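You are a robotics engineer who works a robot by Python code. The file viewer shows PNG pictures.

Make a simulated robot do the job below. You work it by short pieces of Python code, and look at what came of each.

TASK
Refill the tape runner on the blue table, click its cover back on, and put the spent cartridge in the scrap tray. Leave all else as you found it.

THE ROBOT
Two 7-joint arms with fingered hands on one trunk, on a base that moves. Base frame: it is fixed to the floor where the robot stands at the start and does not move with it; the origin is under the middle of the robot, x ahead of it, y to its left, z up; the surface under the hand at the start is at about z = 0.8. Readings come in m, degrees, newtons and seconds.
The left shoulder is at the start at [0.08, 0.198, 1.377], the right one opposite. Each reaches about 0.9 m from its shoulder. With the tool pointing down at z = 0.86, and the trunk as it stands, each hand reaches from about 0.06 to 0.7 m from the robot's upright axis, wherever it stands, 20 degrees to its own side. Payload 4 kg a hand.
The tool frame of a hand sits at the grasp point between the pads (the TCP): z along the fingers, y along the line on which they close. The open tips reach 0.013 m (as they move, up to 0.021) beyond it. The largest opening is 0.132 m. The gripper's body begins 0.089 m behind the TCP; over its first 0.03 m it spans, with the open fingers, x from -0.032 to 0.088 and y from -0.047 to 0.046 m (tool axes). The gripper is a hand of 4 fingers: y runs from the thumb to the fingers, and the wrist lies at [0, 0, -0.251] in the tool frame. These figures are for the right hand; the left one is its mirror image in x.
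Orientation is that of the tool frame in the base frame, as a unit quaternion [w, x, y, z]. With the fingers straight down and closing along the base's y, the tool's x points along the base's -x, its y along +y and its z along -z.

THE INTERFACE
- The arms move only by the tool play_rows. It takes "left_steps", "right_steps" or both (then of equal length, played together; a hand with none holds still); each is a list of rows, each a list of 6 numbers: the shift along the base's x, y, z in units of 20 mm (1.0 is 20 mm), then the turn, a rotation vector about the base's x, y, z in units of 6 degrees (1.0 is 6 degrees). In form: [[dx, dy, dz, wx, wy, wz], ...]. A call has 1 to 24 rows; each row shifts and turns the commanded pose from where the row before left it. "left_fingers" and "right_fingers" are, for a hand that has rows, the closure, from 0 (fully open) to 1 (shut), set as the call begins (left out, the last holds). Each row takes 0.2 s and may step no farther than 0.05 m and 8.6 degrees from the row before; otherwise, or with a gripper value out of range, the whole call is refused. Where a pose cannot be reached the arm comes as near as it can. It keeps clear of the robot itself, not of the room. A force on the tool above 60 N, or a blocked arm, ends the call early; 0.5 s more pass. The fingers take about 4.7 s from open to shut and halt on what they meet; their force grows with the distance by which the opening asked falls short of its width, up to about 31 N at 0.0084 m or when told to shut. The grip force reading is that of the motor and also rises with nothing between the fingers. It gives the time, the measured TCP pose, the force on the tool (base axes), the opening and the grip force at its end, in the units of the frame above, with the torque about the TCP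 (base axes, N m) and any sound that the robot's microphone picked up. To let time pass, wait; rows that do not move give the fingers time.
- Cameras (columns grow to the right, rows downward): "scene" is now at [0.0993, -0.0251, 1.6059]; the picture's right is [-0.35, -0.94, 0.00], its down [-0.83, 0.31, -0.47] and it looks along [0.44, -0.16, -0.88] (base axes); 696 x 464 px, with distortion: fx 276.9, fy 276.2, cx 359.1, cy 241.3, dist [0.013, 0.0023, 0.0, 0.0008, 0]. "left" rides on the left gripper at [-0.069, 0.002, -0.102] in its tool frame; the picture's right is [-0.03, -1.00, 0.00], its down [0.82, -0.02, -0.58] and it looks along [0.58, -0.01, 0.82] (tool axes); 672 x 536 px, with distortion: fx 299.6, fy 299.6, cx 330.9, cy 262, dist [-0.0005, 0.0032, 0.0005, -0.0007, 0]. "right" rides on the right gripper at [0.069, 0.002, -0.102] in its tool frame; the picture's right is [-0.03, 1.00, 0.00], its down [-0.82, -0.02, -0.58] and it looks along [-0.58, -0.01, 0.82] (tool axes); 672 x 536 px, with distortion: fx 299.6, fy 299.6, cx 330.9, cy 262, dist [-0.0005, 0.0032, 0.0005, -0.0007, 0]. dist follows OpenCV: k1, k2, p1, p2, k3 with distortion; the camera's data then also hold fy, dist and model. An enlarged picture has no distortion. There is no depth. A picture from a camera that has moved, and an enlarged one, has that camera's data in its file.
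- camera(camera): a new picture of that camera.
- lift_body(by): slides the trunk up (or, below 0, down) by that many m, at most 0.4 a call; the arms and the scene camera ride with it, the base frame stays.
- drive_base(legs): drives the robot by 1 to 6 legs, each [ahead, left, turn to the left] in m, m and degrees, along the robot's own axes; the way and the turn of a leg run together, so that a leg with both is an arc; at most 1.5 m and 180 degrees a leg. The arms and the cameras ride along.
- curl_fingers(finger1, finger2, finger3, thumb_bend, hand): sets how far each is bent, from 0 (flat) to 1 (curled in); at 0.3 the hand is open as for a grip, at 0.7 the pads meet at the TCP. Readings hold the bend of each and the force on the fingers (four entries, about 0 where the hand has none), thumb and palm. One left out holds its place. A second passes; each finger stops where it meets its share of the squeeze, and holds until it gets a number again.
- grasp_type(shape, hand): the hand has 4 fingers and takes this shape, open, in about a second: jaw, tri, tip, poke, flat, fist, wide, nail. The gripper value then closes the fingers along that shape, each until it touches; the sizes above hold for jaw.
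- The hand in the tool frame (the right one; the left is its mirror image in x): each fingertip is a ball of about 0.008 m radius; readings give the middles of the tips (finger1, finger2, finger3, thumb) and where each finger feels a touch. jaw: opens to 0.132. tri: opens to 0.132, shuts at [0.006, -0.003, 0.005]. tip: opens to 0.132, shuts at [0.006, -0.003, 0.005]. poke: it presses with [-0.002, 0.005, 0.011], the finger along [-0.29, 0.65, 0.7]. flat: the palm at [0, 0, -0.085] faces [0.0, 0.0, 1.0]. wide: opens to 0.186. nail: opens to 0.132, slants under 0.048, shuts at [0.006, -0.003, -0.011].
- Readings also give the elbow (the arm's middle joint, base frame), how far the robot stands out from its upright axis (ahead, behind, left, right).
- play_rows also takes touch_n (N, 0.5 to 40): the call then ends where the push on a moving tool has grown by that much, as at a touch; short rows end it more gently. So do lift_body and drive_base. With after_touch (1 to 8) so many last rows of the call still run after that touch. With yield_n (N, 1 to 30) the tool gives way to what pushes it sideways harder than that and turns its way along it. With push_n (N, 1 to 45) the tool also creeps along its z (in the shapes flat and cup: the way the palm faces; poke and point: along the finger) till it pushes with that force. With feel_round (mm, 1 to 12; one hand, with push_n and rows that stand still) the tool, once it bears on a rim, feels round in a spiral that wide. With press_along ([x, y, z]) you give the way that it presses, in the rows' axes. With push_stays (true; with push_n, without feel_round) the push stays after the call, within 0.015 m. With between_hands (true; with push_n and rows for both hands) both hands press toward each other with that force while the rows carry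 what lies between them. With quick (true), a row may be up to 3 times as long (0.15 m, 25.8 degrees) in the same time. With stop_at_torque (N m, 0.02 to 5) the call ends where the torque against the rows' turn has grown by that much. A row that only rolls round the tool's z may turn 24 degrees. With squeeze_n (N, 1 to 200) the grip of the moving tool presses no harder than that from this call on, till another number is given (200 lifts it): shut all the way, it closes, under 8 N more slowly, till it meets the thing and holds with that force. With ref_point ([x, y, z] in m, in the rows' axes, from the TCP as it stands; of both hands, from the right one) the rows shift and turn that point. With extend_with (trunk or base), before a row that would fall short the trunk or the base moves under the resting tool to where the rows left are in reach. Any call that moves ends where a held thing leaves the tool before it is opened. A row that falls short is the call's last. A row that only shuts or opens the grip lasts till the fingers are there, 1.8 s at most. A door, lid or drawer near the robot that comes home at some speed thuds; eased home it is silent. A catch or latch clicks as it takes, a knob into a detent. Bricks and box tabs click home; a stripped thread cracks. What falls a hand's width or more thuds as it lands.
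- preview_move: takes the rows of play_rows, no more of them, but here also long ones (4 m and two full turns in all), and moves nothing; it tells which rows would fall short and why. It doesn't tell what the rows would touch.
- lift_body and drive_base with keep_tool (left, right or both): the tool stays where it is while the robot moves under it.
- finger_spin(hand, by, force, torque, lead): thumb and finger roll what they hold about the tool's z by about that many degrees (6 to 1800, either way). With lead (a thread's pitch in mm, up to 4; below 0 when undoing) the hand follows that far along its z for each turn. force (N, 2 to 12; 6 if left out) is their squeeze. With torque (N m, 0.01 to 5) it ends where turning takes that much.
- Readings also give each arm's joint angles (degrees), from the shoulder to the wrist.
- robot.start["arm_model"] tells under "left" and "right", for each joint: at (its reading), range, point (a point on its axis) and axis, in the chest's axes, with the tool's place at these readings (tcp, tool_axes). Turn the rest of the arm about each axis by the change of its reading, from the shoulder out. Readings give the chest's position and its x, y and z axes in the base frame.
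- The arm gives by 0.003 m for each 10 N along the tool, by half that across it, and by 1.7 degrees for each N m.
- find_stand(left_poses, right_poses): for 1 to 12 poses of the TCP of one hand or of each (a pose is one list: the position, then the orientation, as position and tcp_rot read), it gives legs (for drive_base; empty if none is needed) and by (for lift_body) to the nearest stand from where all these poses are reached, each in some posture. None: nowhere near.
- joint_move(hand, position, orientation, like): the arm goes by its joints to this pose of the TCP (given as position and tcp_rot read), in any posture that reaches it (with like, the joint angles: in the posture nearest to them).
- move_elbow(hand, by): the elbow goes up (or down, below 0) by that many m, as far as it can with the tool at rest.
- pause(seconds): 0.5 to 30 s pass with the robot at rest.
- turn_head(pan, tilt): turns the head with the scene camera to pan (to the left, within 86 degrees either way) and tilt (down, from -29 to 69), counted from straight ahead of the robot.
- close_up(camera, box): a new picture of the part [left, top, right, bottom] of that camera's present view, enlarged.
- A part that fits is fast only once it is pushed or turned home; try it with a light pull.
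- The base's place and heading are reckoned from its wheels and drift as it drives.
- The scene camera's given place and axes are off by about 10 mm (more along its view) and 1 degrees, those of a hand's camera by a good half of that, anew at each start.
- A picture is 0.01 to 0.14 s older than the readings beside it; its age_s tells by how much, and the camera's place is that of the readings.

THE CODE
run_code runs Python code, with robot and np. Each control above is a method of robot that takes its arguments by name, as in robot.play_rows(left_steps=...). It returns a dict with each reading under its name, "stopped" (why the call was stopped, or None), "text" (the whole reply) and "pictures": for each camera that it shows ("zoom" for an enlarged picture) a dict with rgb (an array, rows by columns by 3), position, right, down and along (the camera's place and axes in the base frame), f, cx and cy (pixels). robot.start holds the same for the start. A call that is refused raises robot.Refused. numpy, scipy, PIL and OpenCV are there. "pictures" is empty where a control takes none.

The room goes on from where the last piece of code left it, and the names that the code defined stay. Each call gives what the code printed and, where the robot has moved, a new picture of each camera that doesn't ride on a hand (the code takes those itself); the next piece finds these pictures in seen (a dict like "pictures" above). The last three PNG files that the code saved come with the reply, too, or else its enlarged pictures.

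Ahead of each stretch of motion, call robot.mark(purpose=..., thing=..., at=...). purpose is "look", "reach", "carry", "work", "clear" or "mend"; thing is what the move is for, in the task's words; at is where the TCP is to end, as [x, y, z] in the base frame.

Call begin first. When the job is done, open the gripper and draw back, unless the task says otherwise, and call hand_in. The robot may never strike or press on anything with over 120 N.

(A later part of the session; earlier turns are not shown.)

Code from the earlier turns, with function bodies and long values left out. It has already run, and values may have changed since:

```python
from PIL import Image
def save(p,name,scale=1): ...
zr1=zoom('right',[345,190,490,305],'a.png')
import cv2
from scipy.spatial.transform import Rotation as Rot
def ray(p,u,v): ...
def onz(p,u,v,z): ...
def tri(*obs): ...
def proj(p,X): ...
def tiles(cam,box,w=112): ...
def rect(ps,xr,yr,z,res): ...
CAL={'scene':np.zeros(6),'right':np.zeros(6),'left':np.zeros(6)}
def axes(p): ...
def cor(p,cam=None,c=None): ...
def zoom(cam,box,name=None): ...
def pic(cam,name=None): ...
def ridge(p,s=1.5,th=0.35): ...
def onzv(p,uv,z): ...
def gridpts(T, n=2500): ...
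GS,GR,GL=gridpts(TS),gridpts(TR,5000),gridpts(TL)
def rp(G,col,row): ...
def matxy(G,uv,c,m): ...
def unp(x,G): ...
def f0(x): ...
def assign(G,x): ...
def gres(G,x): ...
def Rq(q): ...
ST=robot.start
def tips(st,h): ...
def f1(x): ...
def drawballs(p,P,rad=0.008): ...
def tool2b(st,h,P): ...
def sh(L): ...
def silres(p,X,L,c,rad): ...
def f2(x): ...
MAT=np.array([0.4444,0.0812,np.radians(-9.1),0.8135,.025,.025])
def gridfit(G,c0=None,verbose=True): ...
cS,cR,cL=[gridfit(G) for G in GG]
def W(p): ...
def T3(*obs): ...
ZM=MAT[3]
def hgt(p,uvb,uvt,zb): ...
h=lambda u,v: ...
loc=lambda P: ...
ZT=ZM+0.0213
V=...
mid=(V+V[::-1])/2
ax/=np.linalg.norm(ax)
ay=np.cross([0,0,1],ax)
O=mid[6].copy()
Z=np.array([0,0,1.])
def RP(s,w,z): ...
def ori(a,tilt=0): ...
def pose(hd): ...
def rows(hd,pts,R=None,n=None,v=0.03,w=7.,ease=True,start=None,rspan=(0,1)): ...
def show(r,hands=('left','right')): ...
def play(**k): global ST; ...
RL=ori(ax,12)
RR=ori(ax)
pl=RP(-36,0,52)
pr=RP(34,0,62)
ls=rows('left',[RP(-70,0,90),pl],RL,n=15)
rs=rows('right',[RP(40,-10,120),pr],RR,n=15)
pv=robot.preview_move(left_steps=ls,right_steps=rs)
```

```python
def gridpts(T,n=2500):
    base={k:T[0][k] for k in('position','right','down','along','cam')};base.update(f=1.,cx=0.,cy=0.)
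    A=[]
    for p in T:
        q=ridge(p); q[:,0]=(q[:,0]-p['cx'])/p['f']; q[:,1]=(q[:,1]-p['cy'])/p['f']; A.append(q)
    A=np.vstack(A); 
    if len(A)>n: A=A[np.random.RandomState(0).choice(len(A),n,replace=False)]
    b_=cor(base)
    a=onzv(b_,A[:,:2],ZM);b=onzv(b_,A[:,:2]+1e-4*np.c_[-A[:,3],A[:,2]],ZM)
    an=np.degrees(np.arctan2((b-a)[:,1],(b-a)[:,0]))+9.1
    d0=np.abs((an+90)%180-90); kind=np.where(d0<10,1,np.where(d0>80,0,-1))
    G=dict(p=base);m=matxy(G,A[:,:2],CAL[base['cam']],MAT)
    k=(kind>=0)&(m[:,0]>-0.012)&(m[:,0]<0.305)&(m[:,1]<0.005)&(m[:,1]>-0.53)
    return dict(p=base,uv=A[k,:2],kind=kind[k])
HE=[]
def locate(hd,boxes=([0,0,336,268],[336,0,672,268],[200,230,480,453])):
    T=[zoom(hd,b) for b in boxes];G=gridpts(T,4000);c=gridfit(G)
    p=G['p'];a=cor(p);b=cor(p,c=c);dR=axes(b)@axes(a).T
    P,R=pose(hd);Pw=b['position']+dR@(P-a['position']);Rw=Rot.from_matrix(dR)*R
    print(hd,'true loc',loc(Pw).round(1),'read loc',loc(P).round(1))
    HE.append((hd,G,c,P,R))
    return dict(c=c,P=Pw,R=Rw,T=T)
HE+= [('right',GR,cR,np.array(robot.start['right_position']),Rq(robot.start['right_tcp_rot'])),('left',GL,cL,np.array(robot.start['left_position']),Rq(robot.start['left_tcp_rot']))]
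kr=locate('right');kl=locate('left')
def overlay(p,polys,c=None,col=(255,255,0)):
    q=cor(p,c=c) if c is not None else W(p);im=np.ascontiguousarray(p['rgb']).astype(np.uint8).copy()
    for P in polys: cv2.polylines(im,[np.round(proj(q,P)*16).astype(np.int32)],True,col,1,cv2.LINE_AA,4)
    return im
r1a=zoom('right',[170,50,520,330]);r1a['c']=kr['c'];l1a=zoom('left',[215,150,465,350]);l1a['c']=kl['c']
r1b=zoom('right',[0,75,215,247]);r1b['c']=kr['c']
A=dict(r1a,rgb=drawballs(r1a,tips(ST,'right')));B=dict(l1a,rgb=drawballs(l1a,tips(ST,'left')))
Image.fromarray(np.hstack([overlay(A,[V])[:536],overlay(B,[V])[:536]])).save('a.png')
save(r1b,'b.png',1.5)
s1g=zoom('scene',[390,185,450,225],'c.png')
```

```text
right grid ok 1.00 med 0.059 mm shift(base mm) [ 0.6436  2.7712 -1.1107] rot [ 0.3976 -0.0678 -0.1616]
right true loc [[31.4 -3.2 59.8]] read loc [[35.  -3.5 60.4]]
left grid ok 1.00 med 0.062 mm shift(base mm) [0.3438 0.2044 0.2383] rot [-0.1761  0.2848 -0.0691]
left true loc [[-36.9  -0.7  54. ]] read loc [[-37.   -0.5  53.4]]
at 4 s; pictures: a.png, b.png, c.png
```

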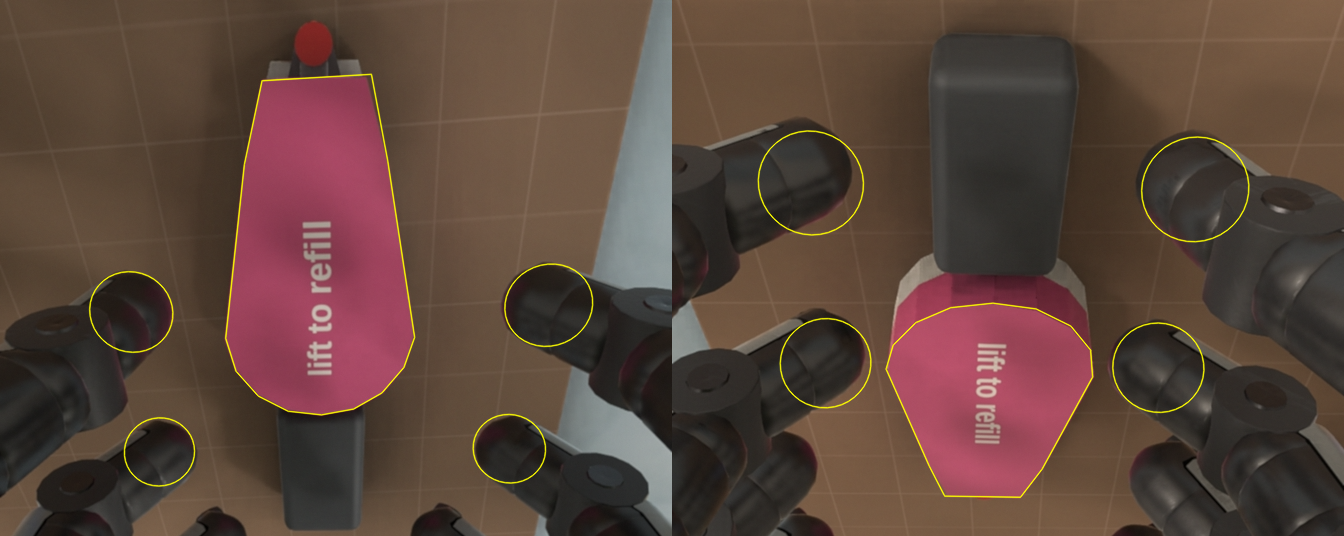

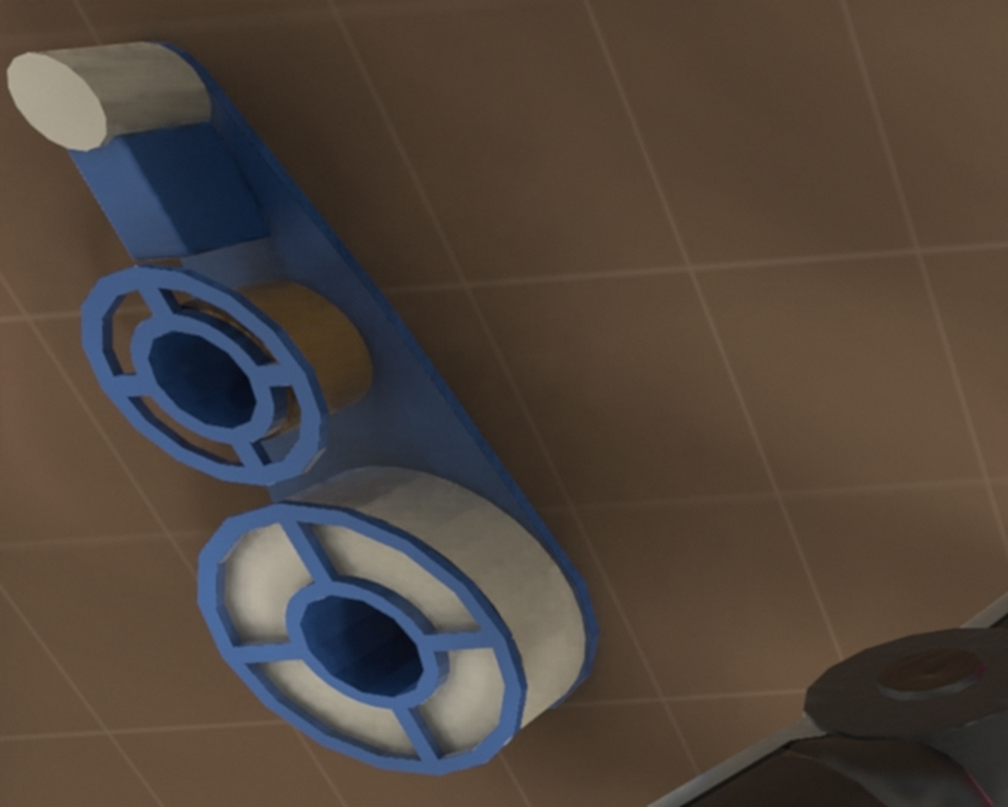

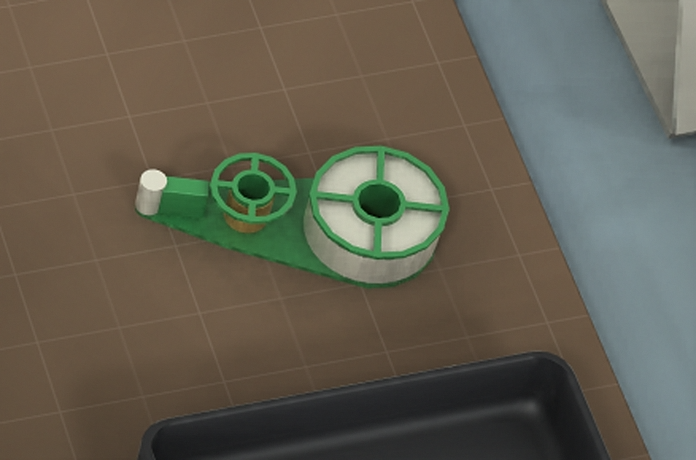

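```python
CAL['left']=np.r_[-0.0013,-0.0017,-0.0078,np.radians([0.45,-0.32,-0.66])]
def truepose(hd,p,c):
    a=cor(p);b=cor(p,c=c);dR=axes(b)@axes(a).T;P,R=pose(hd)
    return b['position']+dR@(P-a['position']),Rot.from_matrix(dR)*R
PLt,RLt=truepose('left',l1a,kl['c']);print(loc(PLt),np.degrees((RL*RLt.inv()).as_rotvec()),np.degrees((RR*kr['R'].inv()).as_rotvec()))
ls=rows('left',RP(-30.5,0,18.5),None,n=6,start=(PLt,RLt));rs=rows('right',RP(34,0.2,20.7),None,n=6,start=(kr['P'],kr['R']))
pv=robot.preview_move(left_steps=ls,right_steps=rs);print(pv['text'])
if 'every row' in pv['text']:
    r=play(left_steps=ls,right_steps=rs,touch_n=6)
    kr=locate('right');kl=locate('left')
    if r['stopped'] is None and abs(loc(kl['P'])[0,1])<1.5:
        robot.mark(purpose='reach',thing="tape runner's tail",at=RP(-30.5,0,18.5).tolist())
        r=play(left_steps=[[0]*6],left_fingers=1.0,squeeze_n=28)
        print(r['left_fingertips'])
    a=zoom('right',[170,0,520,380],'a.png');b=zoom('left',[190,120,490,400],'b.png');S1=zoom('scene',[285,230,355,277],'c.png')
```

```text
[[-36.9713  -0.5425  53.973 ]] [ 0.4811  0.0557 -0.0263] [-0.3261 -0.0205  0.2248]
every row is in reach
left fingertips at the last pose, as now bent (base frame): [[0.466, 0.022, 0.823], [0.459, -0.012, 0.83], [0.518, -0.025, 0.831], [0.525, 0.01, 0.823]]
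right fingertips at the last pose, as now bent (base frame): [[0.437, -0.075, 0.831], [0.444, -0.04, 0.831], [0.525, -0.056, 0.831], [0.517, -0.091, 0.831]]
t 6.1 stopped: None
  left pos [0.4927, 0.0008, 0.8322] loc [[-30.2  -0.1  18.7]] F [0.6, 0.2, -0.6] T [0.0, 0.02, -0.01] gap 0.0448 gf 0.0 ff [0.0, 0.1, 0.0, 0.0, 0.1, 0.0]
  right pos [0.4813, -0.0644, 0.8358] loc [[36.   1.9 22.3]] F [1.0, -0.6, -0.6] T [0.01, -0.03, 0.03] gap 0.0654 gf 0.1 ff [0.0, 0.1, 0.0, 0.1, 0.1, 0.0]
   left joints allow a turn about the tool's z of : [140.0, -200.0]
   right joints allow a turn about the tool's z of : [180.0, -170.0]
right grid ok 0.98 med 0.058 mm shift(base mm) [-0.0948  2.1144  0.0885] rot [0.4535 0.002  0.0599]
right true loc [[33.2  1.2 22.9]] read loc [[36.   1.9 22.3]]
left grid ok 0.97 med 0.079 mm shift(base mm) [ 0.7423 -0.3068  0.7629] rot [-0.4264  0.3414 -0.2769]
left true loc [[-29.3  -0.2  20.3]] read loc [[-30.2  -0.1  18.7]]
t 7.6 stopped: None
  left pos [0.4922, 0.001, 0.8318] loc [[-30.3  -0.6  18.3]] F [0.1, 0.8, 0.7] T [0.02, 0.0, 0.01] gap 0.0242 gf 28.2 ff [25.5, 25.2, 23.8, 0.0, 26.7, 0.0]
  right pos [0.4813, -0.0646, 0.8358] loc [[36.2  2.  22.3]] F [1.2, 0.1, 0.4] T [0.05, 0.01, 0.0] gap 0.0654 gf 0.0 ff [0.0, 0.0, 0.0, 0.1, 0.0, 0.0]
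   left_mean force : [0.12, 0.15, 0.09]
   left_touch : [[-0.0186, 0.0138, 0.0038], [0.0179, 0.0135, 0.0043], [0.0186, -0.0134, 0.0042], [-0.0181, -0.0127, 0.0037]]
   right_mean force : [-0.09, -0.19, 0.28]
   left joints allow a turn about the tool's z of : [140.0, -200.0]
[[-0.0178, 0.0201, 0.005], [0.0182, 0.0198, 0.0044], [0.0183, -0.0184, 0.0035], [-0.0177, -0.0171, 0.004]]
at 8 s; pictures: scene, a.png, b.png, c.png
```

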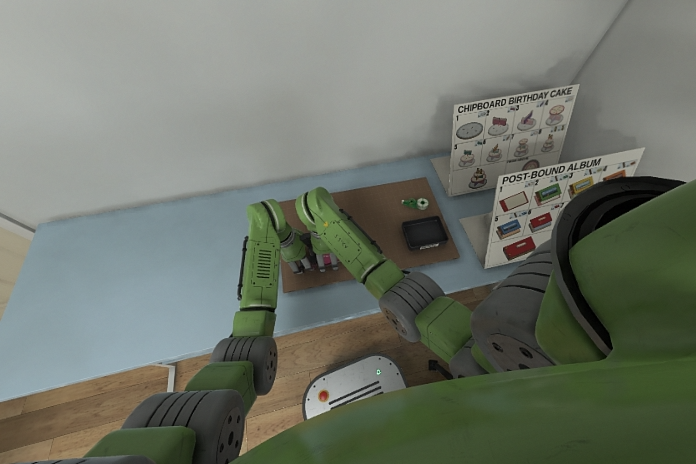

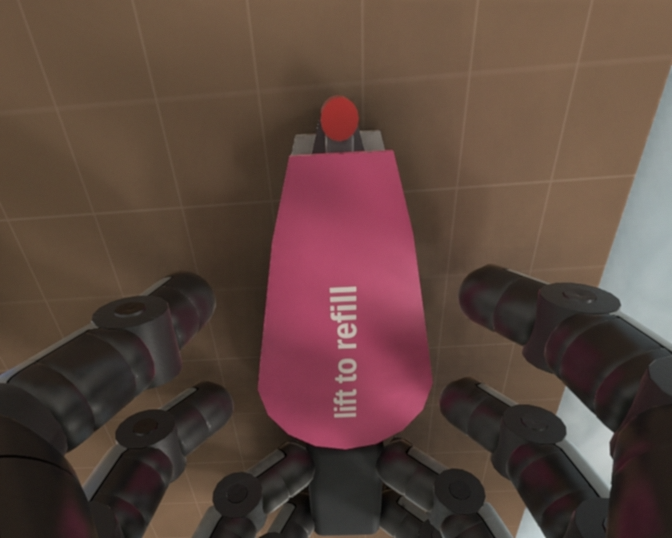

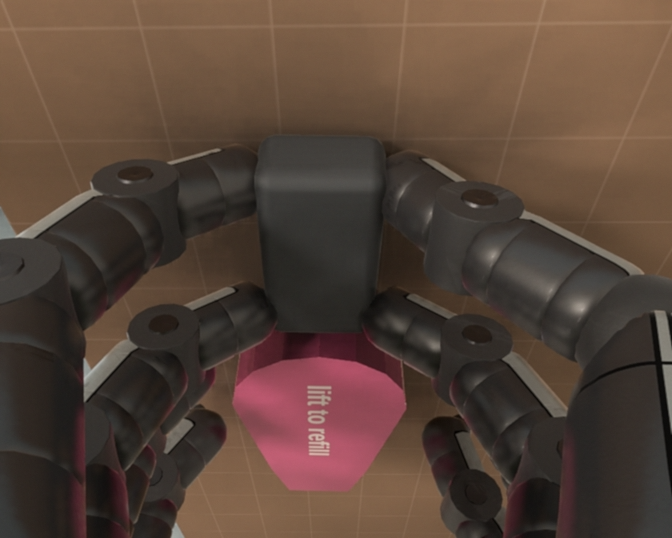

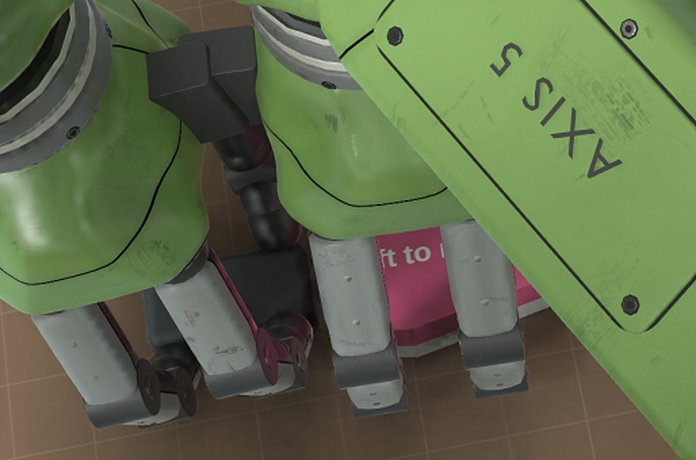

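```python
def D(s,w,z): return (s*ax+w*ay+z*Z)/1000
def drow(s,w,z,n=1,rot=(0,0,0)): return [(np.r_[D(s,w,z)/0.02,np.array(rot)/6.]/n).round(5).tolist()]*n
robot.mark(purpose='reach',thing="tape runner's cover",at=RP(34,0,21).tolist())
r=play(right_steps=drow(0,-0.8,-2.0)+[[0]*6],right_fingers=1.0,squeeze_n=15)
print(r['right_fingertips'])
kr=locate('right')
a=zoom('right',[170,50,520,330]);a['c']=kr['c']
Image.fromarray(overlay(dict(a,rgb=drawballs(a,tips(ST,'right'))),[V])).resize((1344,1076),Image.LANCZOS).save('a.png');rg=a;krg=kr
b=zoom('left',[240,240,440,400],'b.png');S1=zoom('scene',[285,230,355,277],'c.png')
```

```text
t 8.5 stopped: None
  left pos [0.4923, 0.001, 0.832] loc [[-30.3  -0.5  18.5]] F [0.6, 0.6, 1.2] T [0.0, -0.02, 0.03] gap 0.0242 gf 27.8 ff [25.7, 24.9, 24.3, 0.1, 27.1, 0.0]
  right pos [0.4803, -0.0653, 0.834] loc [[37.1  1.2 20.5]] F [-0.2, 0.6, 0.3] T [0.01, 0.0, -0.02] gap 0.0455 gf 0.0 ff [0.0, 0.6, 0.1, 0.0, 0.1, 0.0]
   left_touch : [[-0.0198, 0.0152, 0.0044], [0.0176, 0.0144, 0.0034], [0.0196, -0.0142, 0.0034], [-0.0189, -0.013, 0.0044]]
   right_touch : [None, [-0.017, 0.0246, 0.0044], None, None]
   right joints allow a turn about the tool's z of : [180.0, -170.0]
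[[0.018, 0.0315, 0.0046], [-0.0183, 0.0326, 0.0047], [-0.0181, -0.0316, 0.0054], [0.0177, -0.0309, 0.0049]]
right grid ok 0.99 med 0.053 mm shift(base mm) [-0.5653  1.6121 -0.7053] rot [ 0.4323 -0.062  -0.0335]
right true loc [[34.8  0.3 20.3]] read loc [[37.1  1.2 20.5]]
at 9 s; pictures: scene, a.png, b.png, c.png
```

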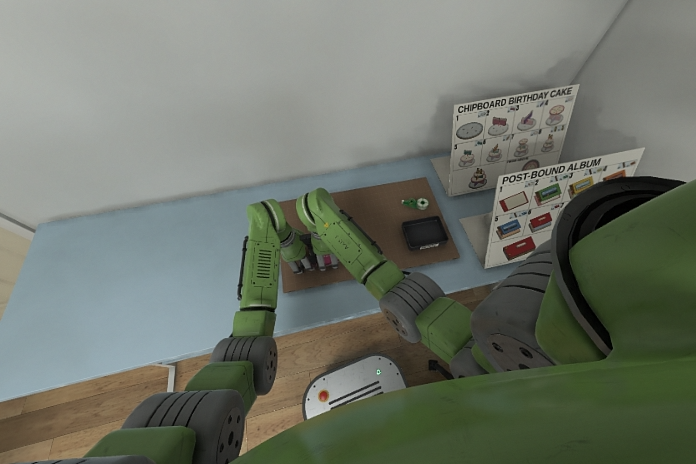

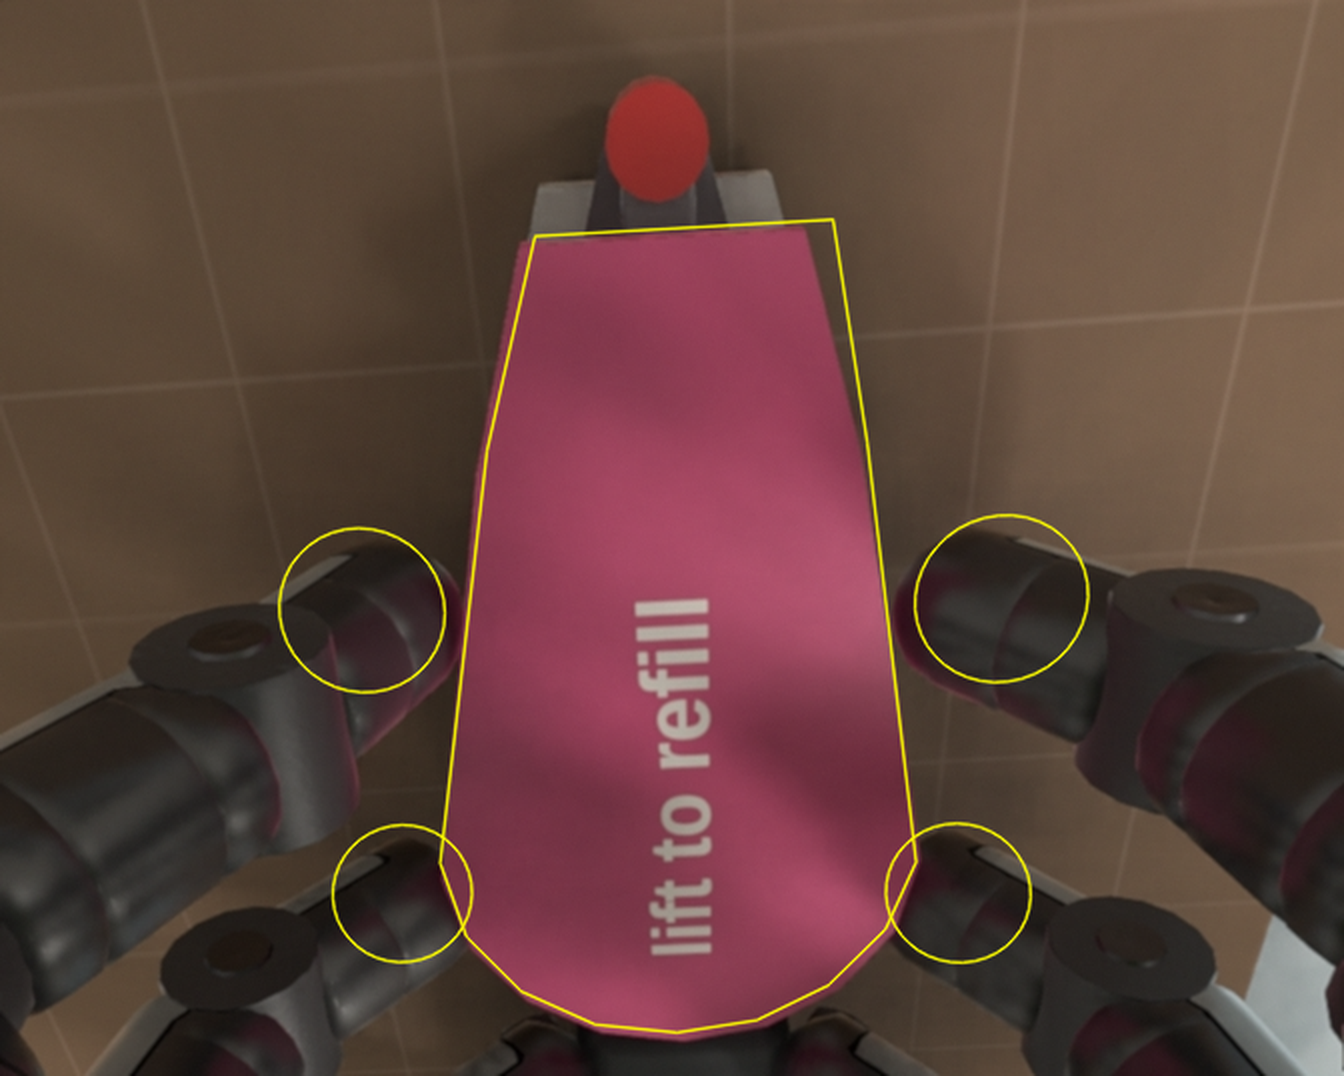

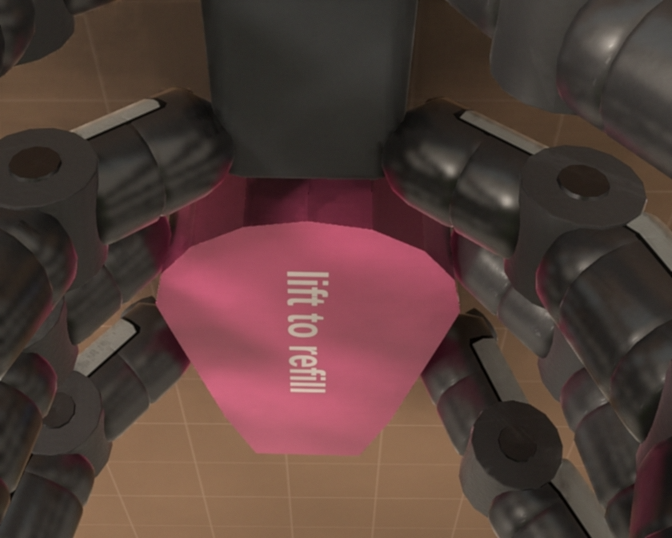

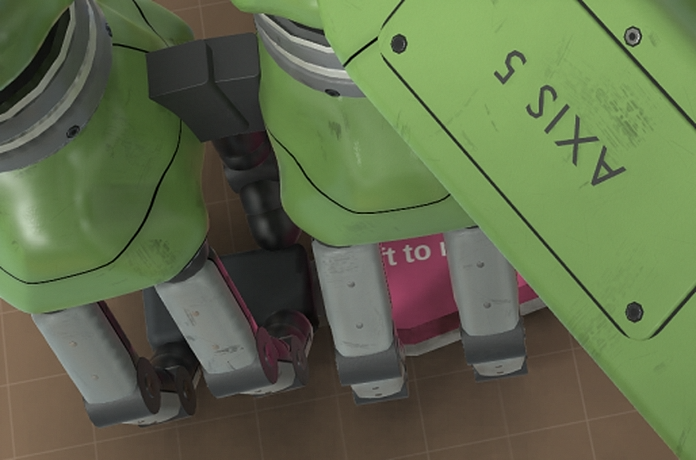

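```python
Lref0=zoom('left',[260,280,420,408]);kl0=locate('left');Lref0['c']=kl0['c']
robot.mark(purpose='work',thing="tape runner's cover",at=RP(35,0,36).tolist())
r=play(right_steps=[[0]*6]+drow(0,0,6,4),touch_n=22)
print(r['right_fingertips'])
a=zoom('right',[170,50,520,330],'a.png');b=zoom('left',[240,240,440,400],'b.png');S1=zoom('scene',[295,245,345,278],'c.png')
```

```text
left grid ok 0.99 med 0.074 mm shift(base mm) [ 0.6945 -0.2765  0.7635] rot [-0.4278  0.3387 -0.2752]
left true loc [[-29.4  -0.6  20.1]] read loc [[-30.3  -0.5  18.5]]
t 10.0 stopped: None
  left pos [0.4923, -0.0003, 0.831] loc [[-29.   -0.3  17.5]] F [-0.8, -0.2, 0.3] T [0.03, 0.02, 0.0] gap 0.0243 gf 27.6 ff [25.6, 26.1, 24.8, 0.0, 27.1, 0.0]
  right pos [0.4811, -0.0659, 0.841] loc [[37.5  2.1 27.5]] F [0.3, 0.1, 0.5] T [0.0, 0.03, -0.01] gap 0.0383 gf 15.2 ff [13.7, 13.9, 13.8, 0.0, 13.6, 0.1]
   left_touch : [[-0.0186, 0.0151, 0.004], [0.0174, 0.0141, 0.0038], [0.019, -0.0137, 0.0047], [-0.0174, -0.0124, 0.0039]]
   right_touch : [[0.0178, 0.02, 0.0048], [-0.0188, 0.0241, 0.0045], [-0.0175, -0.0229, 0.0049], [0.0178, -0.0201, 0.0056]]
   right joints allow a turn about the tool's z of : [180.0, -170.0]
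   heard : pop
[[0.0191, 0.026, 0.005], [-0.0181, 0.0297, 0.0053], [-0.0178, -0.0277, 0.0051], [0.0183, -0.0252, 0.005]]
at 10 s; pictures: scene, a.png, b.png, c.png
```

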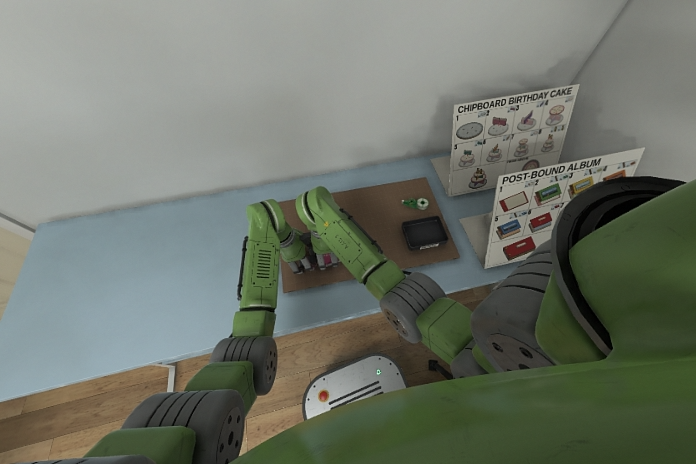

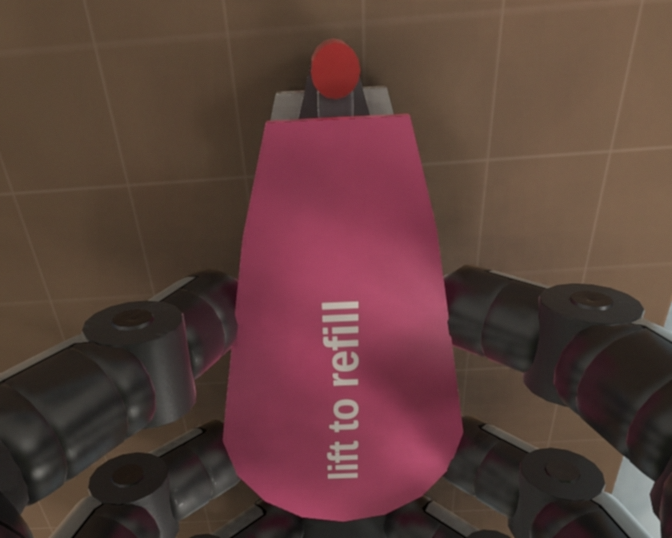

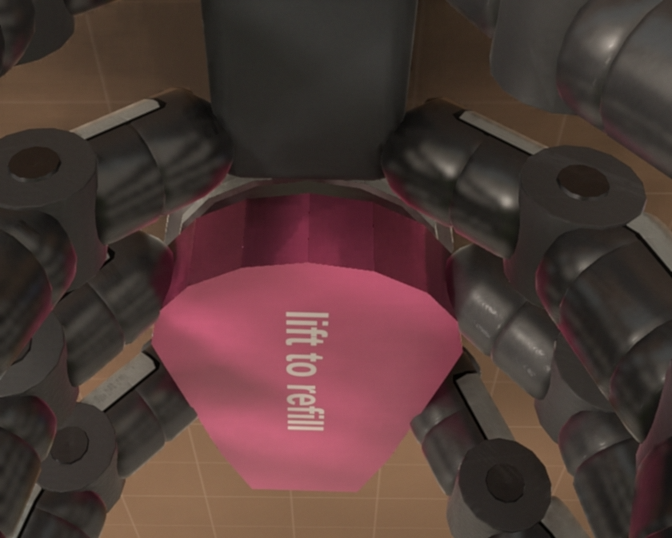

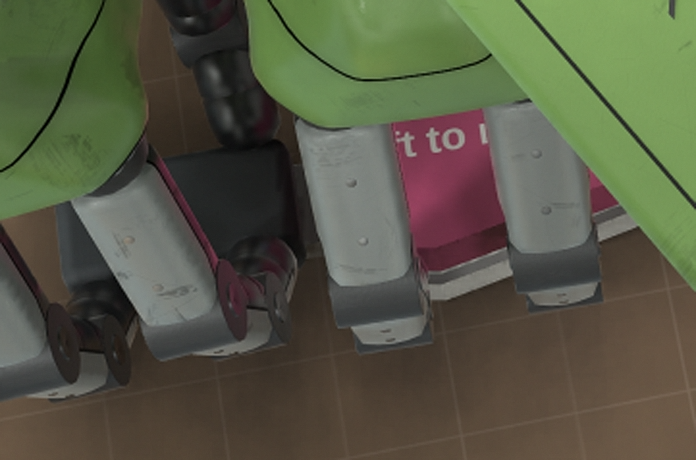

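```python
Rref6=a;Lref6=b;ST6=ST;kr6=locate('right')
robot.mark(purpose='carry',thing="tape runner's cover",at=RP(170,10,13).tolist())
st=(kr6['P'],kr6['R']);l0=loc(kr6['P'])[0]
rs=rows('right',[RP(l0[0],l0[1],50),RP(l0[0]+3,l0[1],66),RP(168,10,66),RP(170,10,22)],None,n=12,start=st)
pv=robot.preview_move(right_steps=rs);print(pv['text']);print(np.cumsum(np.array(rs)[:,:3],0)*20)
if 'every row' in pv['text']:
    r=play(right_steps=rs)
    kr=locate('right');kl=locate('left')
    a=pic('right','a.png');a['c']=kr['c'];l2=zoom('left',[240,250,440,410],'b.png');l2['c']=kl['c'];s2=zoom('scene',[305,238,365,278],'c.png')
```

```text
right grid ok 0.99 med 0.051 mm shift(base mm) [ 0.2111  1.3703 -0.7209] rot [0.345  0.0019 0.0508]
right true loc [[35.5  1.8 27.2]] read loc [[37.5  2.1 27.5]]
every row is in reach
right fingertips at the last pose, as now bent (base frame): [[0.432, -0.211, 0.83], [0.435, -0.175, 0.83], [0.492, -0.187, 0.83], [0.481, -0.222, 0.83]]
[[   0.        0.        6.246 ]
 [  -0.0402   -0.1942   19.0636]
 [  -1.184    -7.3356   34.7614]
 [  -3.9548  -26.6136   37.6244]
 [  -6.7346  -46.1132   38.6072]
 [  -9.509   -65.639    38.8382]
 [ -12.2808  -85.1554   38.3516]
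 [ -15.0386 -104.5378   36.131 ]
 [ -17.6562 -122.8498   29.8356]
 [ -19.057  -132.392    13.8684]
 [ -19.1898 -133.0664    1.0776]
 [ -19.2474 -133.3442   -5.1618]]
t 12.9 stopped: None
  left pos [0.4923, -0.0008, 0.8313] loc [[-28.5  -0.2  17.8]] F [1.8, -0.2, 0.3] T [-0.03, -0.02, -0.01] gap 0.0243 gf 27.7 ff [25.9, 25.8, 24.6, 0.0, 27.1, 0.1]
  right pos [0.46, -0.1986, 0.8345] loc [[171.7   8.3  21. ]] F [-0.1, -0.1, -0.3] T [-0.01, -0.03, 0.01] gap 0.0383 gf 14.6 ff [13.9, 13.7, 14.6, 0.1, 13.0, 0.1]
   left_touch : [[-0.0189, 0.0146, 0.0038], [0.0186, 0.0142, 0.0036], [0.0189, -0.0131, 0.0035], [-0.0179, -0.0132, 0.0038]]
   right_touch : [[0.0167, 0.0212, 0.0048], [-0.0175, 0.0248, 0.0045], [-0.0168, -0.0228, 0.0053], [0.0185, -0.0189, 0.0043]]
   right joints allow a turn about the tool's z of : [200.0, -150.0]
right grid ok 0.99 med 0.087 mm shift(base mm) [1.4642 2.65   0.7145] rot [ 0.3931  0.1346 -0.1393]
right true loc [[168.2   9.   22.1]] read loc [[171.7   8.3  21. ]]
left grid ok 0.99 med 0.069 mm shift(base mm) [1.4244 0.7346 1.4842] rot [-0.4099  0.3762 -0.0885]
left true loc [[-28.8   0.5  20.1]] read loc [[-28.5  -0.2  17.8]]
at 13 s; pictures: scene, a.png, b.png, c.png
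```

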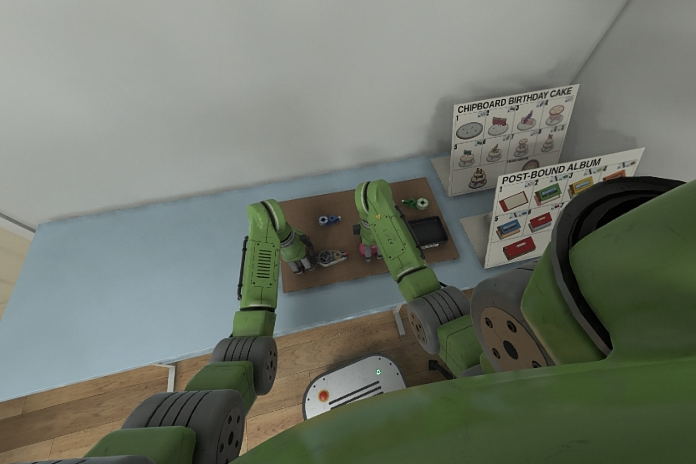

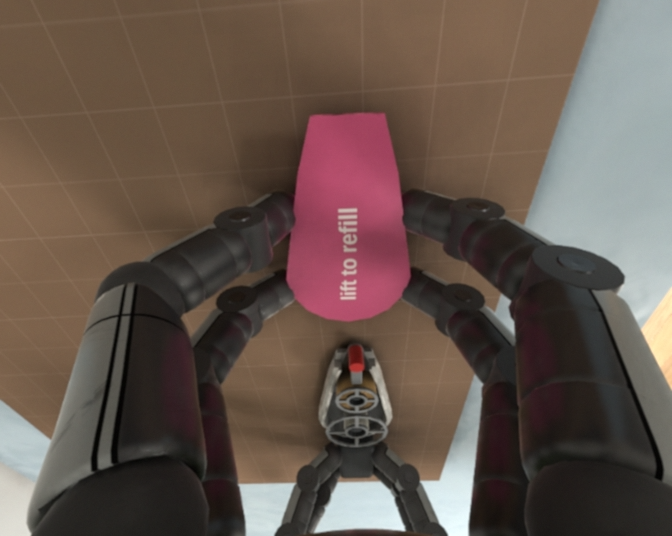

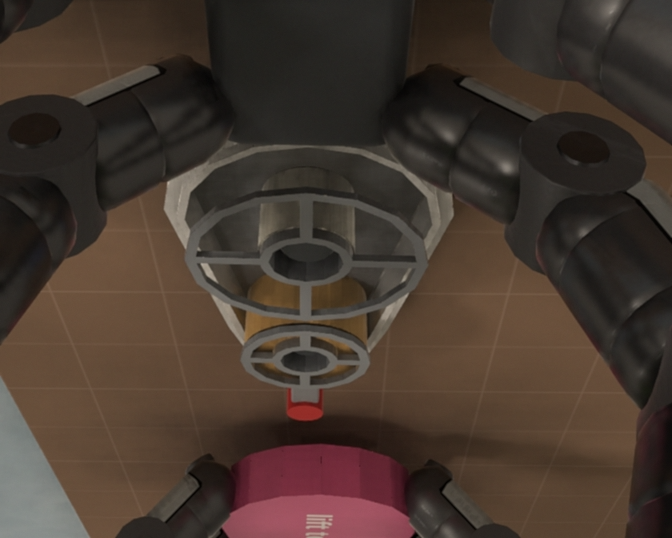

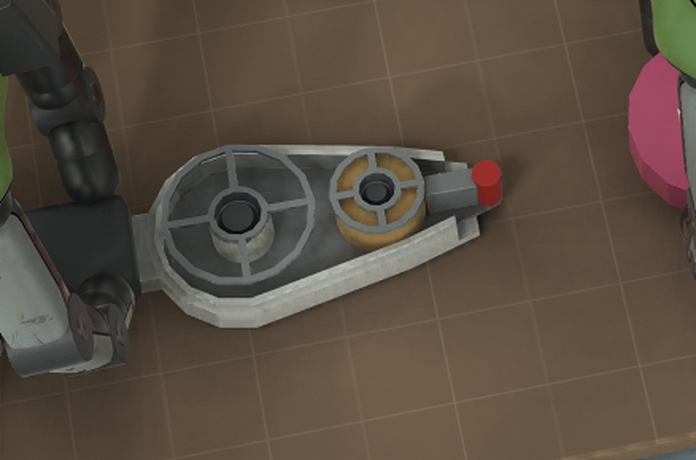

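```python
r2=zoom('right',[285,335,430,451],'a.png');r2['c']=kr['c']
def locscene(boxes=([270,190,386,267],[290,235,406,312],[370,170,486,247])):
    G=gridpts([zoom('scene',b) for b in boxes],4000);return gridfit(G,c0=cS)
CAL['scene']=cS.copy()
cS2=locscene();s2['c']=cS2
s2b=zoom('scene',[312,245,352,272],'b.png');s2b['c']=cS2
s2g=zoom('scene',[396,191,436,218],'c.png');s2g['c']=cS2
for nm,o in(('big',[(s2,237,214),(l2,307,261)]),('small',[(s2,377,190),(l2,305,360)]),('roller',[(s2,486,173),(l2,305,411)])):
    t=T3(*o);print(nm,loc(t[0]),t[1])
robot.mark(purpose='carry',thing="tape runner's cover",at=RP(170,9,13).tolist())
r=play(right_steps=drow(0,0,-6,2)+drow(0,0,-5,5),touch_n=2)
kr=locate('right')
```

```text
scene grid ok 0.99 med 0.086 mm shift(base mm) [ 0.473  -0.0155  0.3402] rot [0.0044 0.0341 0.0002]
big [[25.9623 -0.6439 19.7184]] [0.0003, 0.0003]
small [[63.5882  0.1038 19.823 ]] [0.0003, 0.0003]
roller [[93.0516  1.0317 17.9197]] [0.0001, 0.0001]
t 14.6 stopped: stopped in row 6 (right hand): the force on the tool changed by as much as was asked; the commanded pose now lies on the row's line, as far along as the tool got
  left pos [0.4924, -0.0008, 0.8312] loc [[-28.5  -0.1  17.7]] F [0.8, -0.1, 0.2] T [0.03, 0.0, 0.04] gap 0.0243 gf 27.7 ff [25.8, 25.9, 24.7, 0.0, 27.2, 0.0]
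  right pos [0.4602, -0.1985, 0.8268] loc [[171.6   8.5  13.3]] F [0.5, 0.2, -0.7] T [-0.03, 0.04, -0.02] gap 0.0383 gf 14.5 ff [13.8, 14.2, 14.8, 0.0, 13.1, 0.0]
   left_touch : [[-0.019, 0.0153, 0.004], [0.0172, 0.0138, 0.0042], [0.0195, -0.0143, 0.0043], [-0.0179, -0.0132, 0.0036]]
   right_touch : [[0.0177, 0.0209, 0.005], [-0.0179, 0.0267, 0.0052], [-0.0163, -0.0236, 0.0048], [0.0183, -0.0191, 0.0051]]
   right joints allow a turn about the tool's z of : [200.0, -150.0]
   stopped in row 6 (right hand) : the force on the tool changed by as much as was asked; the commanded pose now lies on the row's line, as far along as the tool got
right grid ok 0.99 med 0.087 mm shift(base mm) [-0.9872  2.9499 -0.356 ] rot [ 0.5878 -0.0617 -0.0467]
right true loc [[167.9   6.9  13.6]] read loc [[171.6   8.5  13.3]]
at 15 s; pictures: scene, a.png, b.png, c.png
```

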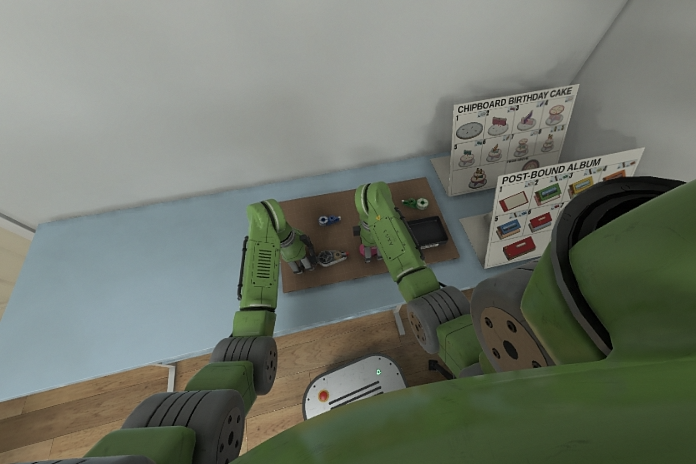

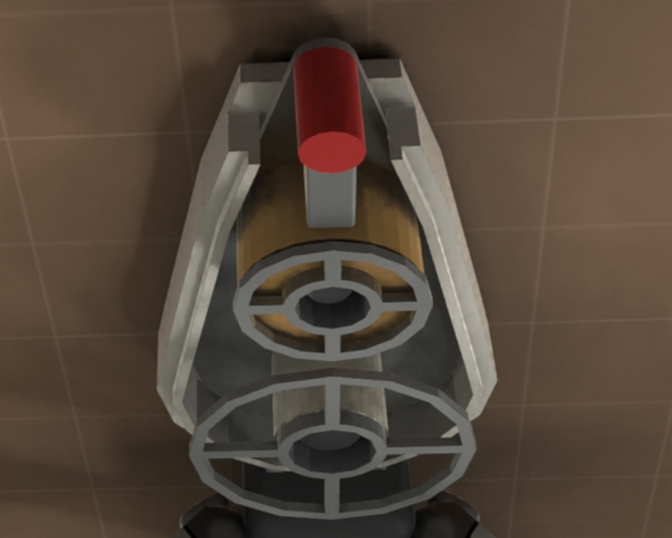

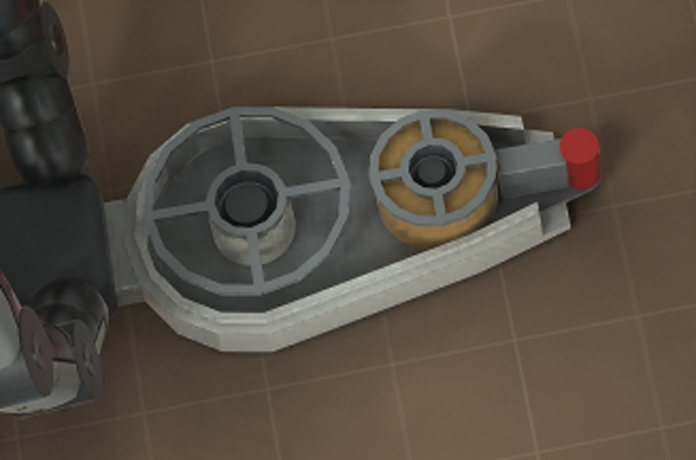

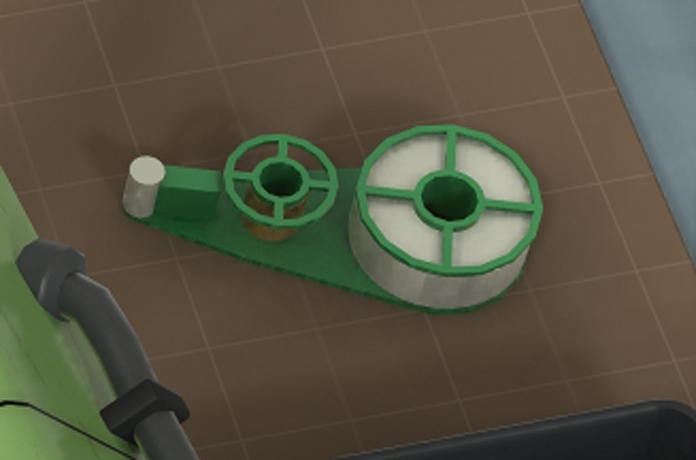

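```python
B,d=hgt(r2,(241,64),(240,83),ZM);print('floor',loc(B),d*1000);zf=d[2]
B,d=hgt(r2,(230,112),(229,152),ZM+zf);print('wall',loc(B),d*1000)
B,d=hgt(r2,(258,112),(259,164),ZM+zf);print('lip',loc(B),d*1000)
for nm,o in(('big',[(s2b,247,201),(l2,307,261),(r2,333,450)]),('small',[(s2b,433,168),(l2,305,360),(r2,333,306)]),('roller',[(s2b,579,145),(l2,305,411),(r2,332,151)])):
    t=T3(*o);print(nm,loc(t[0]),t[1])
zt=ZM+0.0195
print('big ring',loc(onz(W(r2),190,452,zt)),loc(onz(W(r2),476,447,zt)),'hole',loc(onz(W(r2),293,451,zt)),loc(onz(W(r2),373,449,zt)))
print('small ring',loc(onz(W(r2),234,308,zt)),loc(onz(W(r2),433,303,zt)),'hole',loc(onz(W(r2),298,307,zt)),loc(onz(W(r2),368,305,zt)))
print('ring thick',hgt(r2,(333,250),(333,241),zt)[1]*1000)
print('spindle',loc(onz(W(s2b),224,207,zt-.002)),loc(onz(W(s2b),268,201,zt-.002)),loc(onz(W(s2b),416,173,zt-.002)),loc(onz(W(s2b),448,169,zt-.002)))
zg=ZM+0.0158
gb=onz(W(s2g),450,199,zg);gs=onz(W(s2g),281,180,zg);gr=onz(W(s2g),147,171,zg-.0015)
print(gb,gs,gr,np.linalg.norm(gb-gs),np.linalg.norm(gb-gr),np.degrees(np.arctan2((gr-gb)[1],(gr-gb)[0])))
print('green dia',np.linalg.norm(onz(W(s2g),357,190,zg)-onz(W(s2g),543,208,zg)),np.linalg.norm(onz(W(s2g),224,175,zg)-onz(W(s2g),338,186,zg)))
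print('blue',np.linalg.norm(np.array([0.6136,-0.0887])-[0.6092,-0.1177]))
l3=zoom('left',[270,360,400,464],'a.png');s3=zoom('scene',[392,205,462,252],'b.png');s3['c']=cS2
```

```text
floor [[86.4466 11.4239  0.    ]] [ 0.1523 -0.0325  3.0538]
wall [[80.5682 12.9737  3.0538]] [ 0.1375 -0.0308  6.1543]
lip [[80.5214  9.2748  3.0538]] [ 0.0197 -0.0039  7.932 ]
big [[26.1341 -0.823  19.7878]] [0.0004, 0.0005, 0.0002]
small [[63.5392  0.0592 19.9675]] [0.0002, 0.0003, 0.0001]
roller [[93.0208  0.9384 18.075 ]] [0.0001, 0.0002, 0.0002]
big ring [[24.6939 19.742  19.5   ]] [[ 25.8853 -21.5972  19.5   ]] hole [[24.8924  4.7799 19.5   ]] [[25.4006 -6.7836 19.5   ]]
small ring [[62.1762 12.7894 19.5   ]] [[ 63.0949 -12.9339  19.5   ]] hole [[62.3315  4.4823 19.5   ]] [[62.711  -4.5681 19.5   ]]
ring thick [-0.0764  0.0106 -1.2253]
spindle [[21.4236 -0.6788 17.5   ]] [[30.2115 -0.8109 17.5   ]] [[60.0819  0.4634 17.5   ]] [[66.5084  0.2874 17.5   ]]
[ 0.5574 -0.4267  0.8293] [ 0.5758 -0.394   0.8293] [ 0.5898 -0.3678  0.8278] 0.037503516731624255 0.06716609862592463 61.19356482161891
green dia 0.041145110341937775 0.025345179478678457
blue 0.029331893904076506
at 15 s; pictures: a.png, b.png
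```

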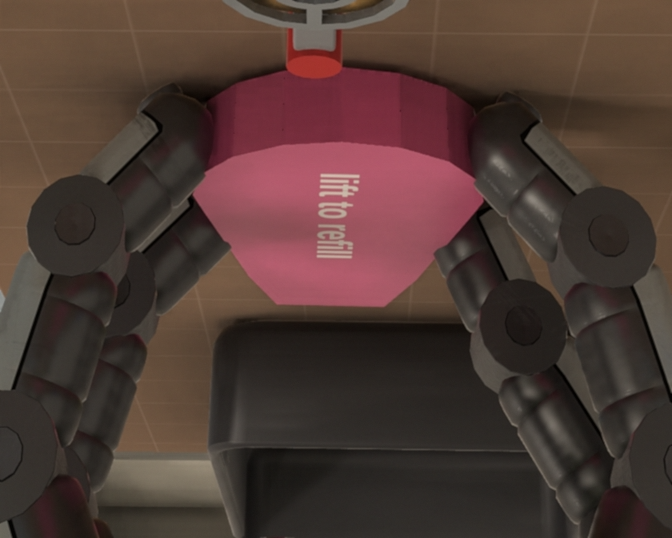

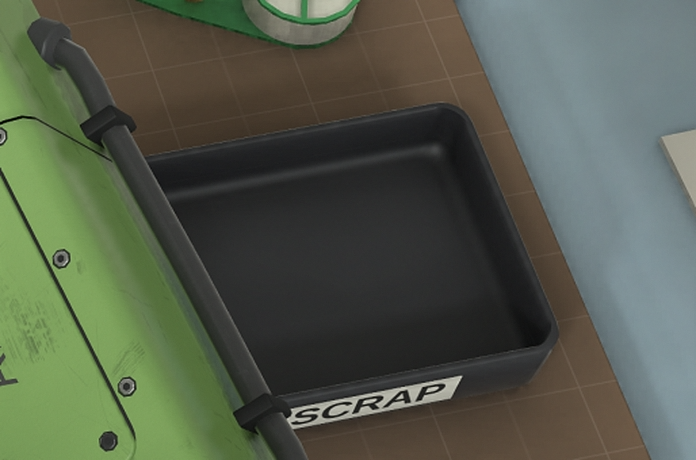

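```python
def yawd(R): x=R.apply([1,0,0]);return np.degrees(np.arctan2(x@ay,x@ax))
def tiltd(R): z=R.apply([0,0,1]);return np.degrees([z@ax,z@ay]).round(2)
def axr(d): return Rot.from_rotvec(Z*np.radians(d)).apply(ax)
print(yawd(kr['R']),tiltd(kr['R']),yawd(pose('right')[1]),tiltd(pose('right')[1]))
krc=kr
robot.mark(purpose='clear',thing="tape runner's cover",at=RP(168,7,45).tolist())
r=play(right_steps=[[0]*6],right_fingers=0.57)
st=(kr['P'],kr['R']);l0=loc(kr['P'])[0]
Rt=Rot.from_rotvec(Z*np.radians(1.4-yawd(kr['R'])))*kr['R']
rs=rows('right',[RP(l0[0],l0[1],40),RP(l0[0]-3,l0[1],56),RP(50,-0.4,56),RP(45,-0.4,40)],Rt,n=10,start=st)
pv=robot.preview_move(right_steps=rs);print(pv['text']);print(np.cumsum(np.array(rs)[:,:3],0)*20)
if 'every row' in pv['text'] and r['right_finger_gap']>0.052:
    robot.mark(purpose='reach',thing="spent cartridge",at=RP(45,-0.4,23.3).tolist())
    r=play(right_steps=rs)
    kr=locate('right');print(yawd(kr['R']),tiltd(kr['R']))
    r3=zoom('right',[200,40,480,264]);r3['c']=kr['c'];save(r3,'a.png',2)
    s3=zoom('scene',[340,230,400,270],'b.png');s3['c']=cS2
```

```text
-0.10975470959802454 [-0.5  -0.13] -0.06528143302770639 [ 0.09 -0.07]
t 16.1 stopped: None
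  left pos [0.4924, -0.0008, 0.8312] loc [[-28.5  -0.1  17.7]] F [0.4, 0.4, -0.5] T [0.0, 0.0, -0.03] gap 0.0244 gf 28.2 ff [25.8, 25.4, 24.5, 0.0, 26.8, 0.0]
  right pos [0.4602, -0.1984, 0.8269] loc [[171.5   8.5  13.4]] F [-0.4, -0.3, 1.6] T [0.0, 0.02, 0.01] gap 0.0601 gf 0.1 ff [0.3, 0.3, 0.2, 0.0, 0.1, 0.0]
   left_mean force : [0.14, 0.09, 0.11]
   left_touch : [[-0.0188, 0.0146, 0.0042], [0.0179, 0.0146, 0.0044], [0.0193, -0.0141, 0.0045], [-0.0173, -0.0125, 0.0037]]
   right_mean force : [0.05, 0.0, 0.9]
   right joints allow a turn about the tool's z of : [200.0, -150.0]
every row is in reach
right fingertips at the last pose, as now bent (base frame): [[0.441, -0.089, 0.847], [0.44, -0.052, 0.847], [0.522, -0.067, 0.847], [0.511, -0.102, 0.847]]
[[  0.      -0.       7.0526]
 [  0.043    0.2072  22.1624]
 [  1.2146   7.5238  38.6022]
 [  4.0478  27.2392  41.4402]
 [  6.8872  47.1678  42.266 ]
 [  9.721   67.1168  42.3768]
 [ 12.5638  87.0552  41.7834]
 [ 15.4194 106.9014  39.8882]
 [ 17.3756 119.7272  33.1102]
 [ 17.8022 121.787   26.3786]]
t 18.6 stopped: None
  left pos [0.4924, -0.0006, 0.8312] loc [[-28.7  -0.1  17.7]] F [-0.1, -0.3, 0.2] T [0.02, 0.0, 0.03] gap 0.0244 gf 28.0 ff [25.8, 25.5, 24.6, 0.0, 26.8, 0.0]
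  right pos [0.4783, -0.0773, 0.854] loc [[49.2  1.6 40.5]] F [0.2, 0.2, 0.6] T [0.03, -0.02, 0.0] gap 0.0575 gf 0.0 ff [0.1, 0.0, 0.1, 0.0, 0.0, 0.0]
   left_touch : [[-0.0192, 0.0151, 0.0041], [0.0184, 0.0135, 0.0039], [0.0193, -0.0141, 0.0041], [-0.0179, -0.0129, 0.0034]]
   right joints allow a turn about the tool's z of : [190.0, -170.0]
right grid ok 0.99 med 0.039 mm shift(base mm) [-0.0648  1.5613 -1.4892] rot [ 0.485   0.0604 -0.1495]
right true loc [[46.9  1.1 39.5]] read loc [[49.2  1.6 40.5]]
1.4146456805661591 [-0.28 -0.3 ]
at 19 s; pictures: scene, a.png, b.png
```

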